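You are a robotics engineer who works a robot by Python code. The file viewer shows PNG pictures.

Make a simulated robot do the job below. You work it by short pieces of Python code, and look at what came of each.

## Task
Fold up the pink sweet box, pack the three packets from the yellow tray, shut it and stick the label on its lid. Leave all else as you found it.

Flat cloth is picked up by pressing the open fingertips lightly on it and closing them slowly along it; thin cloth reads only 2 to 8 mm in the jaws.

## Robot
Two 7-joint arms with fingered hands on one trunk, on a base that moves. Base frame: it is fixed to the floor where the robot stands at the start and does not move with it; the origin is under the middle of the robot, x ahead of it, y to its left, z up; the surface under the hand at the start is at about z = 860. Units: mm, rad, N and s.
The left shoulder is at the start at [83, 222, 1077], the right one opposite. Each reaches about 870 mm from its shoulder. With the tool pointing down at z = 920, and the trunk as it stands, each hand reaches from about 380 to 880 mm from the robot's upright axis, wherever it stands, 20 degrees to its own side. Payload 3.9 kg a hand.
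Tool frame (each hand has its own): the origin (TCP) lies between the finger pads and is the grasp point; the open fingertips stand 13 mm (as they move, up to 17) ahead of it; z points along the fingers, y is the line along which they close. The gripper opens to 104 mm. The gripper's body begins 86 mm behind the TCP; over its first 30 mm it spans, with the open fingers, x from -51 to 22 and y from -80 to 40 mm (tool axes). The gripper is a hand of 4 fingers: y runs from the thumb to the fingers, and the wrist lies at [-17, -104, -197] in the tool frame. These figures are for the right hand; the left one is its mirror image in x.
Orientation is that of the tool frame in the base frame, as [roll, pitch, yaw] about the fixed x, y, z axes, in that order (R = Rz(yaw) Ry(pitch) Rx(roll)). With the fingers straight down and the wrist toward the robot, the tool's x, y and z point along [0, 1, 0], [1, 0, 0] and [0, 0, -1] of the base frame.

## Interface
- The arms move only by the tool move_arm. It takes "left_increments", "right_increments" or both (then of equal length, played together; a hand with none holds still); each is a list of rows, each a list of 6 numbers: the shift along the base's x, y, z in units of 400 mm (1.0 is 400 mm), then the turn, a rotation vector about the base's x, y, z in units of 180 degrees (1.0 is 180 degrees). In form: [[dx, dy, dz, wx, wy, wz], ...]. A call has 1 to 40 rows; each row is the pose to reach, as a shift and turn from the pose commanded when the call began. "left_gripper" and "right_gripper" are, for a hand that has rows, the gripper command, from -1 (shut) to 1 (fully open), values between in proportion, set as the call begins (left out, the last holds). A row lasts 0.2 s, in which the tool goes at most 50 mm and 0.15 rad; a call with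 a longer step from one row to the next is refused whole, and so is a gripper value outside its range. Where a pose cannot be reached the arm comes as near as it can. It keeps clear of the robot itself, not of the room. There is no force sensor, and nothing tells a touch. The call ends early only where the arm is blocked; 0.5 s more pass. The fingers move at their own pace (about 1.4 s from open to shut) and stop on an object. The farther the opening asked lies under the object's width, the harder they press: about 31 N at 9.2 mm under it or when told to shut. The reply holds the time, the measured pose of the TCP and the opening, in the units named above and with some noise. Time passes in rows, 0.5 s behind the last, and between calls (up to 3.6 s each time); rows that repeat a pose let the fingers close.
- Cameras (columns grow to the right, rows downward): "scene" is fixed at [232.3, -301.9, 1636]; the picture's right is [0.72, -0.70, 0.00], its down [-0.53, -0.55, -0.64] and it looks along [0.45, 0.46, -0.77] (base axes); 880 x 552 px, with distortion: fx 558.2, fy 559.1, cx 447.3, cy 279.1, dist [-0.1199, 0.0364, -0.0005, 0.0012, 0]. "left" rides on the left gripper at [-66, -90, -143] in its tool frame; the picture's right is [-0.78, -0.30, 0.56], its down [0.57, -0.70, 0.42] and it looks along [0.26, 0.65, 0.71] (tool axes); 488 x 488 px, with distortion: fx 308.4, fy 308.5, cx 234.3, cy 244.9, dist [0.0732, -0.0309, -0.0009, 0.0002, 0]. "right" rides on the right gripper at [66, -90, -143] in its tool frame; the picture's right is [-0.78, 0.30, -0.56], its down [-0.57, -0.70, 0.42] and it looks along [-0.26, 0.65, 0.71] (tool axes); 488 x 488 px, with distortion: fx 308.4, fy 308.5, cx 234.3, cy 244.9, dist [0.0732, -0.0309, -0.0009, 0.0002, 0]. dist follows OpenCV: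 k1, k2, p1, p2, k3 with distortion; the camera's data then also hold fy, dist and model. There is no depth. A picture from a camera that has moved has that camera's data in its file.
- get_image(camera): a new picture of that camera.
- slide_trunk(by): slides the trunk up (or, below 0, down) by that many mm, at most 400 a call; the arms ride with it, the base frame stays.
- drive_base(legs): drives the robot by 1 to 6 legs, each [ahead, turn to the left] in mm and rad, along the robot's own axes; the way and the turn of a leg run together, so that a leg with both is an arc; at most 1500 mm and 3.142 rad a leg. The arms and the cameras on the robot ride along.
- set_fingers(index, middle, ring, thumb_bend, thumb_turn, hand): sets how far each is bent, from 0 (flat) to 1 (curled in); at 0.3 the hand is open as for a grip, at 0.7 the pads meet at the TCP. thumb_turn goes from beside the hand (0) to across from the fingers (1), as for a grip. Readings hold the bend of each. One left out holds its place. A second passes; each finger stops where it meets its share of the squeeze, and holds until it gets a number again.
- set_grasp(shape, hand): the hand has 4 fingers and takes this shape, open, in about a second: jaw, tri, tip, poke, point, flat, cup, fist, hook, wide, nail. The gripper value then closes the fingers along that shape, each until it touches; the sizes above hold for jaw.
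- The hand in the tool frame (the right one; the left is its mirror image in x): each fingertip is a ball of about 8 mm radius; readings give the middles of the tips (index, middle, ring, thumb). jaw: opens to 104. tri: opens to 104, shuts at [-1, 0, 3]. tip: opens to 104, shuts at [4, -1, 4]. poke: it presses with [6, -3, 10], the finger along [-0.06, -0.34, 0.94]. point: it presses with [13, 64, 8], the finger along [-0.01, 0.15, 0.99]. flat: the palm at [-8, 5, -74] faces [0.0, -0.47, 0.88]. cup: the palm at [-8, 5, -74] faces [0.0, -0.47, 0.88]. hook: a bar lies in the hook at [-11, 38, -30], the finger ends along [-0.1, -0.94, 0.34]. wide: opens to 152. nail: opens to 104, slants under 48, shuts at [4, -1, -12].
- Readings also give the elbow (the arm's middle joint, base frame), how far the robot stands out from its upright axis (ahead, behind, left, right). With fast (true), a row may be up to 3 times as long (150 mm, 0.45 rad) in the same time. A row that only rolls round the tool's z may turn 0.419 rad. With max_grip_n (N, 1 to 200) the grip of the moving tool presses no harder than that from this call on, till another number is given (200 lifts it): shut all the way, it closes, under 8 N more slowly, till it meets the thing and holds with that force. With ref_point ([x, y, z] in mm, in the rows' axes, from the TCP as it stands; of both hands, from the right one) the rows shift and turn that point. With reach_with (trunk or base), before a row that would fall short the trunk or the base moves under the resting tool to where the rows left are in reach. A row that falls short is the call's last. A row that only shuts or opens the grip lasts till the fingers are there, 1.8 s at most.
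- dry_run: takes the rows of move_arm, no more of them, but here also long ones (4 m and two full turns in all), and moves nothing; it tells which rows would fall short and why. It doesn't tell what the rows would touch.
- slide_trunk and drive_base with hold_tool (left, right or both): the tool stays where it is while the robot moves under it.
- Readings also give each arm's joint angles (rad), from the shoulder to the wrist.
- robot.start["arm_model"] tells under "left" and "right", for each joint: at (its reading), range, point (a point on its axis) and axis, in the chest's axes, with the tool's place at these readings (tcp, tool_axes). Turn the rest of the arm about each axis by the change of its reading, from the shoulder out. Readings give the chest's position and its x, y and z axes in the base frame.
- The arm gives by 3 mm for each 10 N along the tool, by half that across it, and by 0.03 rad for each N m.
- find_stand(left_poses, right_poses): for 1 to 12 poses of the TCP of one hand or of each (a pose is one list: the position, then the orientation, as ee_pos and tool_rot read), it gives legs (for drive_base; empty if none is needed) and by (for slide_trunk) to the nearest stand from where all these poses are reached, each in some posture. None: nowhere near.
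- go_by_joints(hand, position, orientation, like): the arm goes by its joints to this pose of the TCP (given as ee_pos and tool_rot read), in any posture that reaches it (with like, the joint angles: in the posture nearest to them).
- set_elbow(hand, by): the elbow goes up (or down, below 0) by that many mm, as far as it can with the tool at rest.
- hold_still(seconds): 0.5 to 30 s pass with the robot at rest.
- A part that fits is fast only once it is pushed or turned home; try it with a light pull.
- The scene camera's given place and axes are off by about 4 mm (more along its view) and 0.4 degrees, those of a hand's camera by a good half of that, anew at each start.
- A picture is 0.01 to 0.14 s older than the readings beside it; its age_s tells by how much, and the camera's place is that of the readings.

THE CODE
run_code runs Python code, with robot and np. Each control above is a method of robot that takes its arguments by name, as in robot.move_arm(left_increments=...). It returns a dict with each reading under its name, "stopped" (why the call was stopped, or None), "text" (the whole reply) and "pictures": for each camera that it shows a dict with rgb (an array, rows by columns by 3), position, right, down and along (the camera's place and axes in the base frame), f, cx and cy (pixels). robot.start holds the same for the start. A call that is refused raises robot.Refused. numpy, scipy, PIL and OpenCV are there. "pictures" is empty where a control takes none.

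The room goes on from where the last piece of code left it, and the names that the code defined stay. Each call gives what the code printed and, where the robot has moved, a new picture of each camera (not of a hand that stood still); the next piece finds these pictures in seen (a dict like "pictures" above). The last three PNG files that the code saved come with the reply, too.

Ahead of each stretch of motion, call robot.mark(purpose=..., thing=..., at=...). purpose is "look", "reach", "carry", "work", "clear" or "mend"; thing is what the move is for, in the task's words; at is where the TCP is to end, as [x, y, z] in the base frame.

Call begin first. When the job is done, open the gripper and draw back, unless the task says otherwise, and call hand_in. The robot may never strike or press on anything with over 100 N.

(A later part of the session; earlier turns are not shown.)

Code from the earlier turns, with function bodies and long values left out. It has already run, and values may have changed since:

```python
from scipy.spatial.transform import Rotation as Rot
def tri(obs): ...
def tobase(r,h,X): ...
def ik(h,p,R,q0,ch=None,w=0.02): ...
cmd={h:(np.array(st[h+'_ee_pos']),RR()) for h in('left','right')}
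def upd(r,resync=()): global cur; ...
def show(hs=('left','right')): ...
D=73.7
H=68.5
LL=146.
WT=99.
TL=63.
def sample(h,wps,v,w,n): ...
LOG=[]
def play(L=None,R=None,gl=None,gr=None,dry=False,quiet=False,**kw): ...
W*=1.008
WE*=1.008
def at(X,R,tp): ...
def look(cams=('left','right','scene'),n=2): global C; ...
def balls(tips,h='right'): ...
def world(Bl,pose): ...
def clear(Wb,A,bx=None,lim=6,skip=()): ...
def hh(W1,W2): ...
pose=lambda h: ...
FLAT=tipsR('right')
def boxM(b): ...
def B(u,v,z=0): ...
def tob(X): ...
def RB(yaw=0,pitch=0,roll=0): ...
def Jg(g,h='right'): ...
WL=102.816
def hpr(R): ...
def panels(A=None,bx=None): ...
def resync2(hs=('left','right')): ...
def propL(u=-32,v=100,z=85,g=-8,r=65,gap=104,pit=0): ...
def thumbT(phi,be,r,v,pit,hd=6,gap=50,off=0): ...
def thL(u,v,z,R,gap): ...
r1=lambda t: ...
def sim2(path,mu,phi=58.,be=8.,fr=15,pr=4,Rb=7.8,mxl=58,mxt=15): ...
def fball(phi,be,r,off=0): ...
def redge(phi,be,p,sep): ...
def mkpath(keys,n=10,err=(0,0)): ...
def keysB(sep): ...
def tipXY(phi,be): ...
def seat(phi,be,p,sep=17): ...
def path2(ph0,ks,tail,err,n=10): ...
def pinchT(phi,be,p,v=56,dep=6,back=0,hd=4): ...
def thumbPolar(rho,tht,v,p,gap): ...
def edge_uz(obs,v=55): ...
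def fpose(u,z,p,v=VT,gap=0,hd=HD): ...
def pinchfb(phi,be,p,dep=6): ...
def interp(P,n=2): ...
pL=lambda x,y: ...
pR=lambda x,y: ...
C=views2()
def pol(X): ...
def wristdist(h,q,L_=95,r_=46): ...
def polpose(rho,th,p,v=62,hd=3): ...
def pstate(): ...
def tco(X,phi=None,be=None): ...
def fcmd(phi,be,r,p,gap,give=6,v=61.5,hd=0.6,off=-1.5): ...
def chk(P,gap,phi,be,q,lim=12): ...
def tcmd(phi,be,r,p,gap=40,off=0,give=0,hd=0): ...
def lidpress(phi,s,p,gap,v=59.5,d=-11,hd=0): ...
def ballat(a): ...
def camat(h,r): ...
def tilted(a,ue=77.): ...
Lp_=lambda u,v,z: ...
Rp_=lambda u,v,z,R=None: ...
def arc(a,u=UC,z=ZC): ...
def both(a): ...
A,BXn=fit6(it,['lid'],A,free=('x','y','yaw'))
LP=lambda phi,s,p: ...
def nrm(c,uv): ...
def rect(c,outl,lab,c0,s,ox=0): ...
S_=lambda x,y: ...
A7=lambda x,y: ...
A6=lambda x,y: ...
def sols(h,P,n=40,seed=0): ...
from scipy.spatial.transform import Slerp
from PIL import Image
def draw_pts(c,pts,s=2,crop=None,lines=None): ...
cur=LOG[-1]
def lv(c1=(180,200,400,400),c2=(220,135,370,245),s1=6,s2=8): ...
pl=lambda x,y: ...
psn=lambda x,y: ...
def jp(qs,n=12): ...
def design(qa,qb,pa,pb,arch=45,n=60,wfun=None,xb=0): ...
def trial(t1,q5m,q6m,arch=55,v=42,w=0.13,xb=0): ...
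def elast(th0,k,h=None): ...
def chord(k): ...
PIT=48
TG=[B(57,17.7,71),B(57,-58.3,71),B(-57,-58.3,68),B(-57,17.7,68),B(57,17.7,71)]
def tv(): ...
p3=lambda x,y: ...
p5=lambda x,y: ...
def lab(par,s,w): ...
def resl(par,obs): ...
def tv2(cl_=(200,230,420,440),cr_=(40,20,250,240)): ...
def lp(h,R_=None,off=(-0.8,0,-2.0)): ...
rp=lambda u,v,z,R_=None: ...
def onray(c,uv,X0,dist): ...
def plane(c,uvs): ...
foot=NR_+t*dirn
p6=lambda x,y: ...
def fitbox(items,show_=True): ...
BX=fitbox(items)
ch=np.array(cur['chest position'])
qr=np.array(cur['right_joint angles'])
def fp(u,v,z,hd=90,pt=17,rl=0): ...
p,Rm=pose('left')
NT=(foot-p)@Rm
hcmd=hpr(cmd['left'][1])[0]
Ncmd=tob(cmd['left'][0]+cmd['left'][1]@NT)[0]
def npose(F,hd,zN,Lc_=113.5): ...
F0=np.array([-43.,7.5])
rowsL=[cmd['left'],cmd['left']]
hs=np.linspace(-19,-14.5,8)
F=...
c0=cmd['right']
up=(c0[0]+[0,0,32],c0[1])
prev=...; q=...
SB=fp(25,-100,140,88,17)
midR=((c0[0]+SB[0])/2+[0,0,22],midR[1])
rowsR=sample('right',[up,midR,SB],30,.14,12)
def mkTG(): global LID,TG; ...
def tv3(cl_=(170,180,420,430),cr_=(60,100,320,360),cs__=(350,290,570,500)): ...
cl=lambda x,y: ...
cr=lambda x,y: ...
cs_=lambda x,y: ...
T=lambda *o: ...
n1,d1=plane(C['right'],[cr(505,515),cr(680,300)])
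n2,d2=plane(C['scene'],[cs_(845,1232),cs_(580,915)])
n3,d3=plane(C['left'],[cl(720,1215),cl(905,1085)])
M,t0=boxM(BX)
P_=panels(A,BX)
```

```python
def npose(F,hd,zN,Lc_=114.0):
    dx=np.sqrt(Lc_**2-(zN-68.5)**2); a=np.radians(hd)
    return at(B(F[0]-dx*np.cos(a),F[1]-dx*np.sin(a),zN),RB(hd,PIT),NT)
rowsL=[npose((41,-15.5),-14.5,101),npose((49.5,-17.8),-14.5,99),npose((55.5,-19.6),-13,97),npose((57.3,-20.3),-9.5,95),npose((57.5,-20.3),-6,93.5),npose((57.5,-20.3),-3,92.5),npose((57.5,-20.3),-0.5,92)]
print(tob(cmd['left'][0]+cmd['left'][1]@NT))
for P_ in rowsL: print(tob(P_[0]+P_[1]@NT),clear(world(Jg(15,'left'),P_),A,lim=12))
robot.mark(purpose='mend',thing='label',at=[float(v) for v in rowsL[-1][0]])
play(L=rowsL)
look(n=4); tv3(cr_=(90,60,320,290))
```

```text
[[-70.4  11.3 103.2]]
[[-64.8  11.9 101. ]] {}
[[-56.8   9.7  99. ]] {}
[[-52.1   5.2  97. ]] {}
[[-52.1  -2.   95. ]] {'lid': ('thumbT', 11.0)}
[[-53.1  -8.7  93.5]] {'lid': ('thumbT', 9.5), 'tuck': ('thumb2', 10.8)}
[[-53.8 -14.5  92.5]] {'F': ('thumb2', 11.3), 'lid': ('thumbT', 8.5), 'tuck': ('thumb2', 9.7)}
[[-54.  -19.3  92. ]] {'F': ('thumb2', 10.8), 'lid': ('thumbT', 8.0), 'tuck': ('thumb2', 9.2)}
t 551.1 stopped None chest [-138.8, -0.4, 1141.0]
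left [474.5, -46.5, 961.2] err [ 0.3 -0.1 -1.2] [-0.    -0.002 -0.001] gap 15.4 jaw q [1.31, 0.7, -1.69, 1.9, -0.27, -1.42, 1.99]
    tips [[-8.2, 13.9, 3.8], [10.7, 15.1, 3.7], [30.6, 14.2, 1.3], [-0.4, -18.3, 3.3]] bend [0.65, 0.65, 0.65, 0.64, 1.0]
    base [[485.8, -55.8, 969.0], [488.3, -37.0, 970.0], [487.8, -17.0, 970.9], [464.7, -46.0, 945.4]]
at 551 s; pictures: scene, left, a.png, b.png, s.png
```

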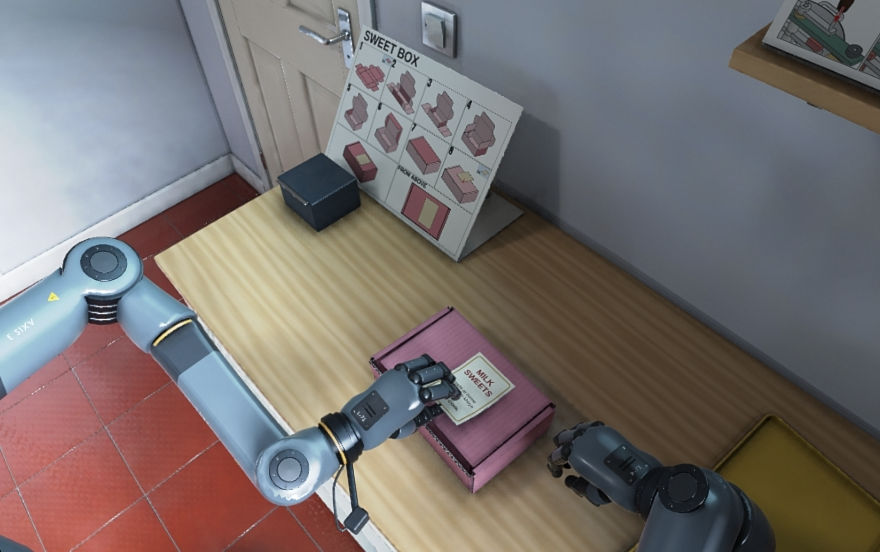

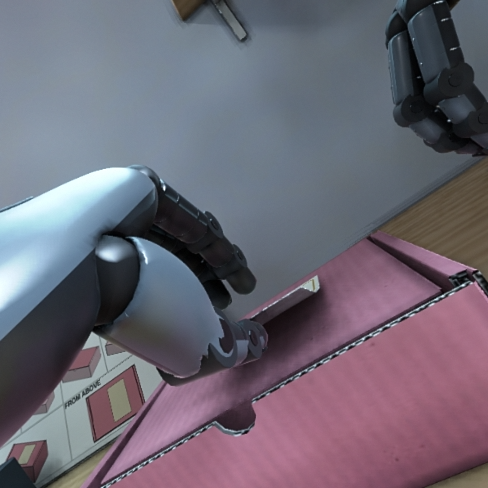

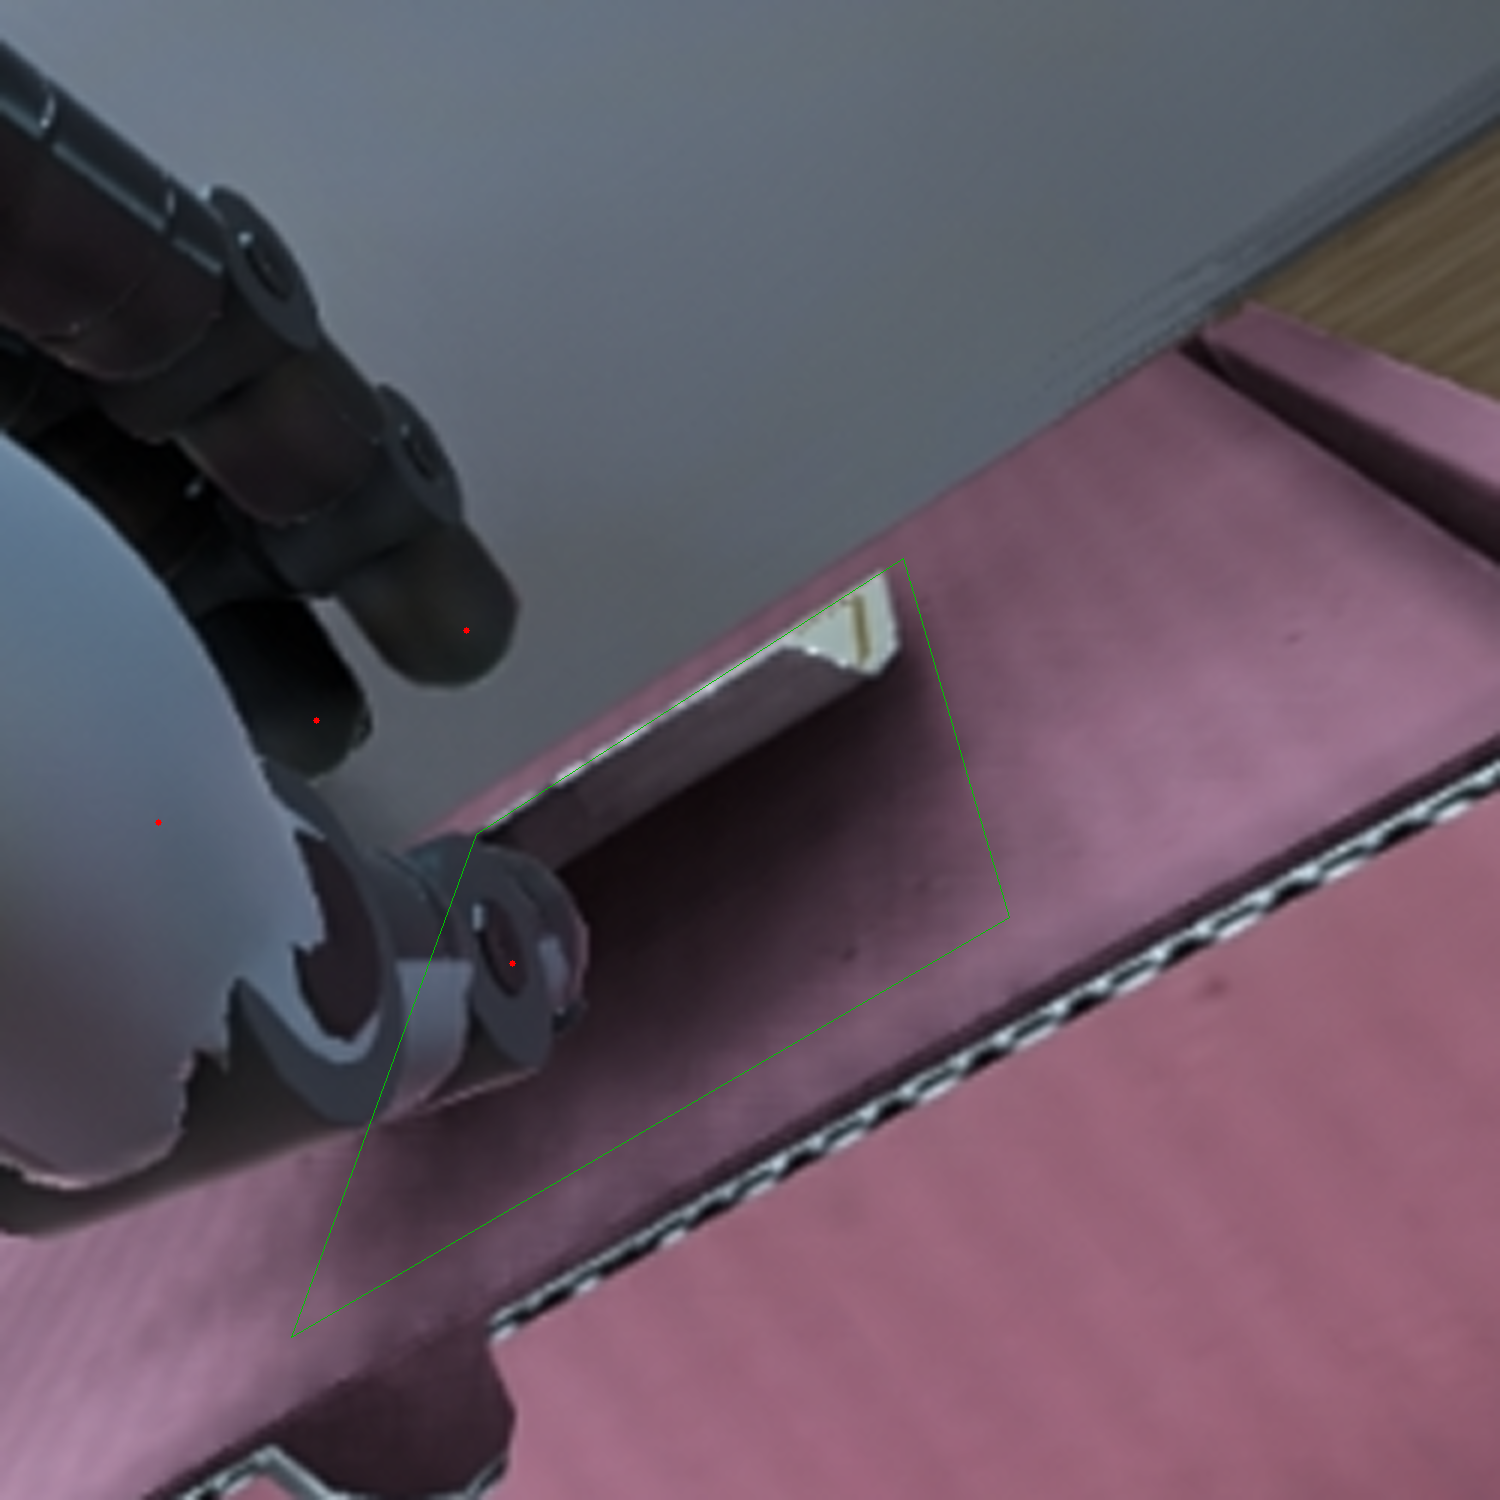

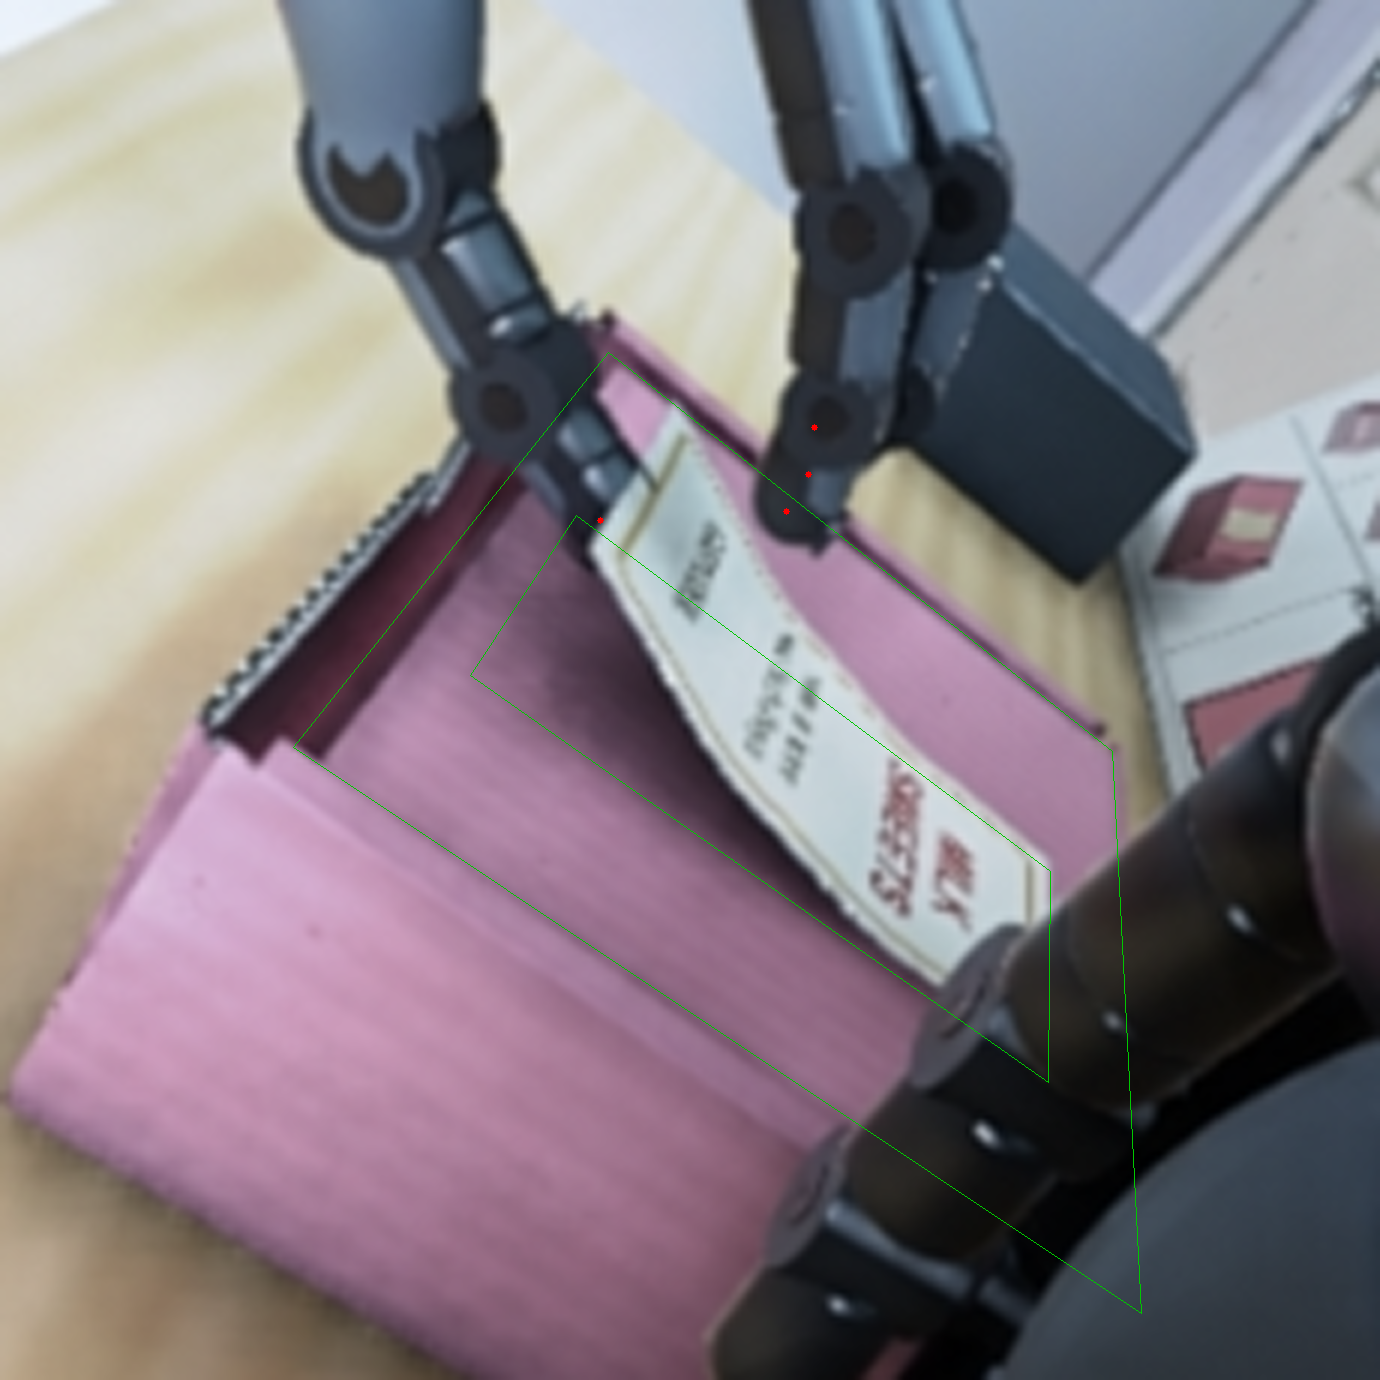

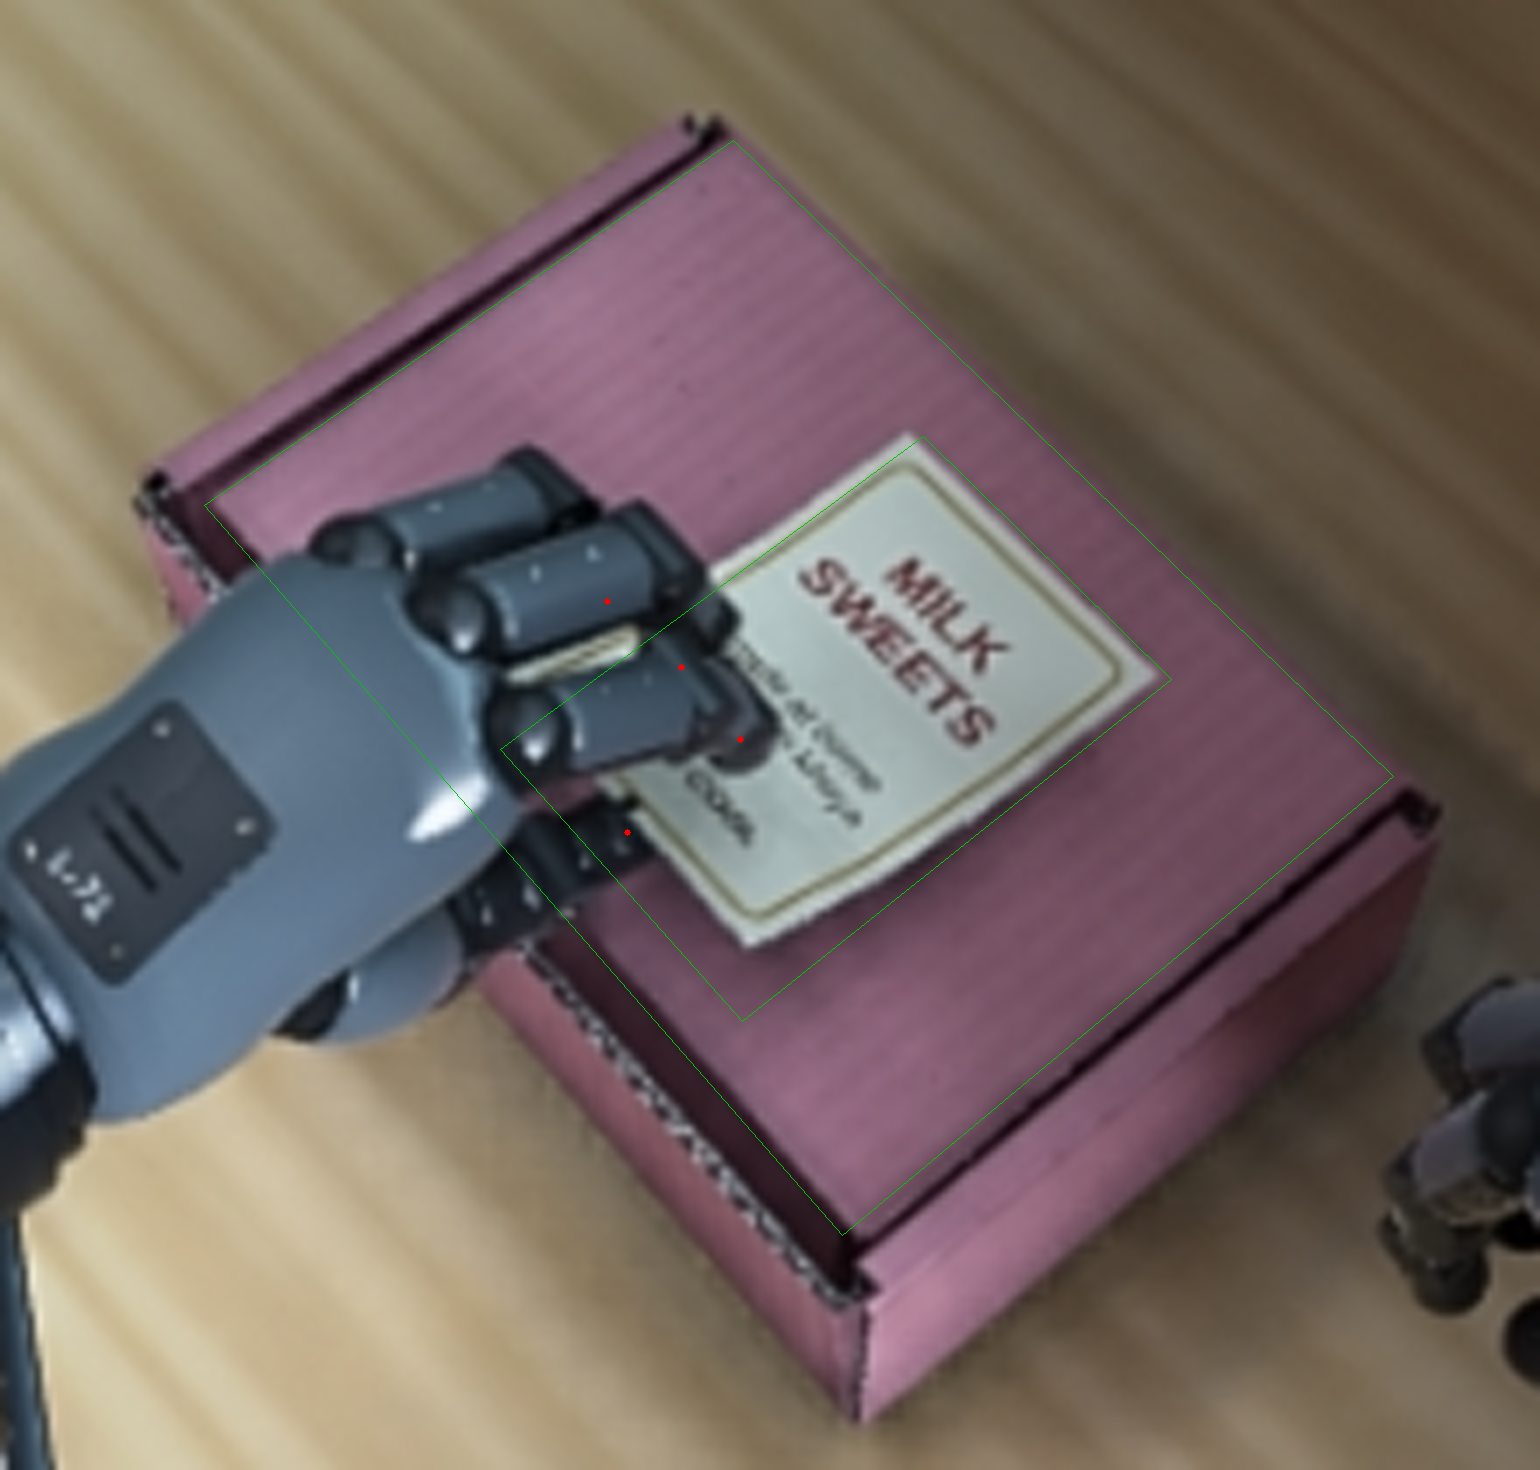

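```python
robot.mark(purpose='reach',thing='label',at=[float(v) for v in fp(45,-12,76,88,17)[0]])
r=robot.set_grasp(shape='flat',hand='right'); upd(r); LOG.append(r); old=dict(cmd); resync2(); print({h:(cmd[h][0]-old[h][0]).round(1) for h in cmd}); show()
FL2=np.array(cur['right_fingertips'])
for pt in(14,17,20):
    P_=fp(45,-12,76,88,pt); print(pt,tob(FL2@P_[1].T+P_[0]).tolist(),hh(world(Jg(15,'left'),pose('left')),world(balls(FL2,'right'),P_)))
```

```text
{'left': array([-0.1,  0.8,  1. ]), 'right': array([ 0. , -0.1, -0.4])}
t 552.1 stopped None chest [-138.7, -0.3, 1141.0]
left [474.5, -46.4, 961.4] err [ 0.4 -0.9 -2. ] [0. 0. 0.] gap 15.4 jaw q [1.31, 0.7, -1.69, 1.9, -0.27, -1.42, 1.99]
    tips [[-8.2, 13.9, 3.8], [10.7, 15.1, 3.7], [30.6, 14.2, 1.3], [-0.4, -18.3, 3.3]] bend [0.65, 0.65, 0.65, 0.64, 1.0]
    base [[485.8, -55.7, 969.2], [488.3, -37.0, 970.2], [487.8, -16.9, 971.1], [464.8, -45.9, 945.6]]
right [513.9, -227.3, 953.8] err [-1.  -0.7  0.7] [0. 0. 0.] gap 95.8 flat q [1.0, 0.97, -0.63, 1.18, 2.09, -1.39, -1.16]
    tips [[16.0, 91.3, -18.8], [-11.3, 100.4, -13.1], [-37.6, 93.0, -19.7], [48.1, 51.0, -45.3]] bend [0.05, 0.04, 0.04, 0.73, 0.06]
    base [[508.2, -144.1, 998.4], [536.6, -137.3, 995.7], [561.6, -149.5, 999.9], [470.5, -186.0, 1011.9]]
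14 [[17.9, -25.3, 72.4], [45.6, -16.1, 69.1], [71.5, -25.8, 73.7], [-15.8, -69.7, 88.4]] ('indexT', 'thumbT', 32.2)
17 [[17.9, -25.1, 71.7], [45.6, -15.7, 68.9], [71.5, -25.6, 73.1], [-15.8, -70.3, 85.3]] ('indexT', 'thumbT', 34.0)
20 [[17.9, -24.9, 71.0], [45.6, -15.3, 68.7], [71.5, -25.5, 72.4], [-15.8, -70.7, 82.1]] ('indexT', 'thumbT', 35.8)
at 552 s; pictures: scene, right
```

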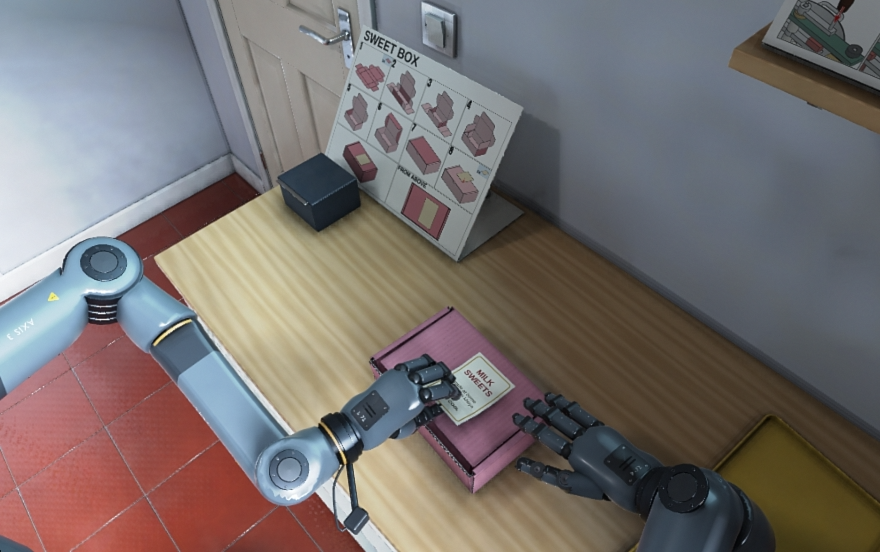

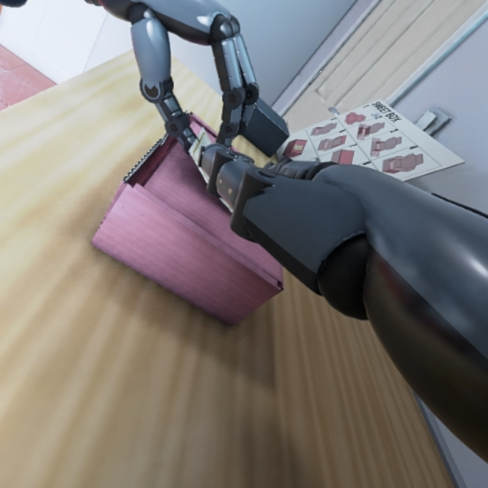

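```python
cmd.update(old)
FP=lambda u,v,z,pt=13,rl=-4:fp(u,v,z,88,pt,rl)
hov=FP(46,-12,92)
rowsR=sample('right',[FP(43,-40,115,14,-3),hov],30,.1,5)
for tp in (FLAT,FL2): print(tob(tp@hov[1].T+hov[0]).tolist(),clear(world(balls(tp,'right'),hov),A,lim=15))
print(play(R=rowsR+[FP(46,-12,76),FP(46,-12,55)],dry=True))
robot.mark(purpose='reach',thing='label',at=[float(v) for v in FP(46,-12,76)[0]])
play(R=rowsR,max_grip_n=200)
print(tob(tobase(cur,'right',cur['right_fingertips'])))
```

```text
[[18.7, -22.9, 92.2], [46.0, -12.0, 92.0], [73.3, -23.6, 97.3], [-9.6, -65.4, 104.3]] {'lid': ('middleT', 14.3)}
[[19.2, -25.4, 86.8], [47.0, -16.2, 85.3], [72.6, -25.8, 91.8], [-15.5, -69.4, 101.3]] {'B': ('ringT', 14.9), 'lid': ('middleT', 7.5)}
every row is in reach
True
t 553.6 stopped None chest [-138.6, 0.3, 1138.9]
right [546.9, -145.1, 911.3] err [ 1.1 -1.  -0.3] [ 0.001  0.001 -0.003] gap 0.0 flat q [1.07, 0.8, -0.76, 1.15, 1.94, -1.22, -1.13]
    tips [[15.6, 93.0, -21.3], [-10.7, 105.6, -19.0], [-38.0, 93.9, -18.8], [40.7, 55.9, -46.9]] bend [0.0, 0.0, 0.02, 0.7, 0.01]
    base [[539.0, -57.7, 951.9], [566.6, -48.2, 954.3], [592.4, -62.8, 953.3], [507.9, -96.1, 966.7]]
[[ 20.9 -25.2  89.5]
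 [ 47.6 -13.4  91.9]
 [ 74.6 -25.8  90.9]
 [ -6.8 -66.2 104.3]]
at 554 s; pictures: scene, right
```

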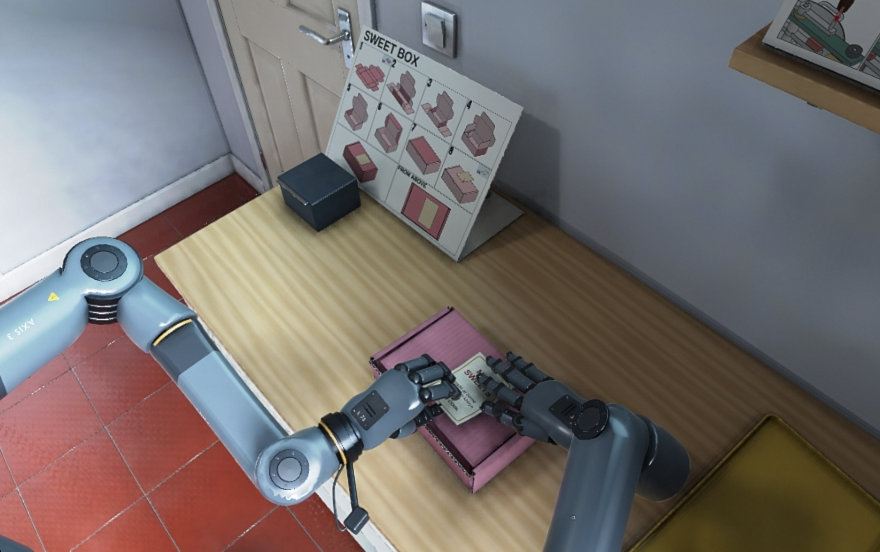

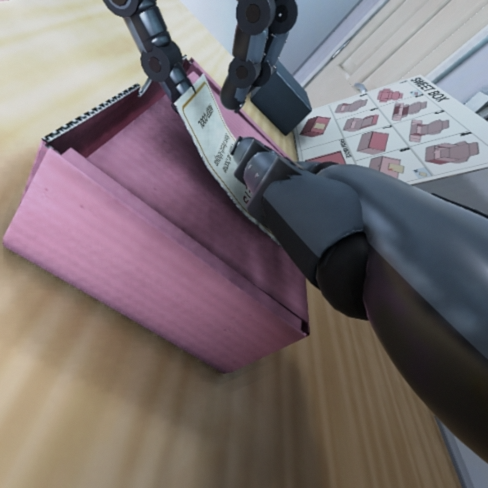

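```python
rowsR=[FP(45,-12,z) for z in(83,76,69,63,58)]
robot.mark(purpose='work',thing='label',at=[float(v) for v in rowsR[-1][0]])
play(R=rowsR)
print(tob(tobase(cur,'right',cur['right_fingertips'])),hpr(pose('right')[1]))
look(n=3); tv3(cr_=(110,20,340,250))
```

```text
t 555.1 stopped None chest [-141.0, -0.1, 1141.9]
right [546.7, -145.3, 885.2] err [ 1.9 -1.3  7.6] [ 0.035 -0.014 -0.01 ] gap 0.0 flat q [1.02, 0.77, -0.74, 1.12, 1.95, -1.19, -1.19]
    tips [[17.6, 98.9, -26.8], [-10.8, 108.0, -23.0], [-38.7, 97.0, -23.8], [40.7, 55.9, -46.9]] bend [0.0, 0.0, 0.0, 0.7, 0.01]
    base [[536.9, -54.7, 935.3], [566.3, -48.8, 936.2], [592.6, -63.2, 936.4], [507.3, -98.0, 941.6]]
[[ 18.6 -22.5  72.9]
 [ 47.4 -14.   73.8]
 [ 74.8 -26.2  74. ]
 [ -7.3 -68.   79.2]] (np.float64(87.27638410013675), np.float64(15.10274656134908), np.float64(-4.526366581533514))
at 555 s; pictures: scene, right, a.png, b.png, s.png
```

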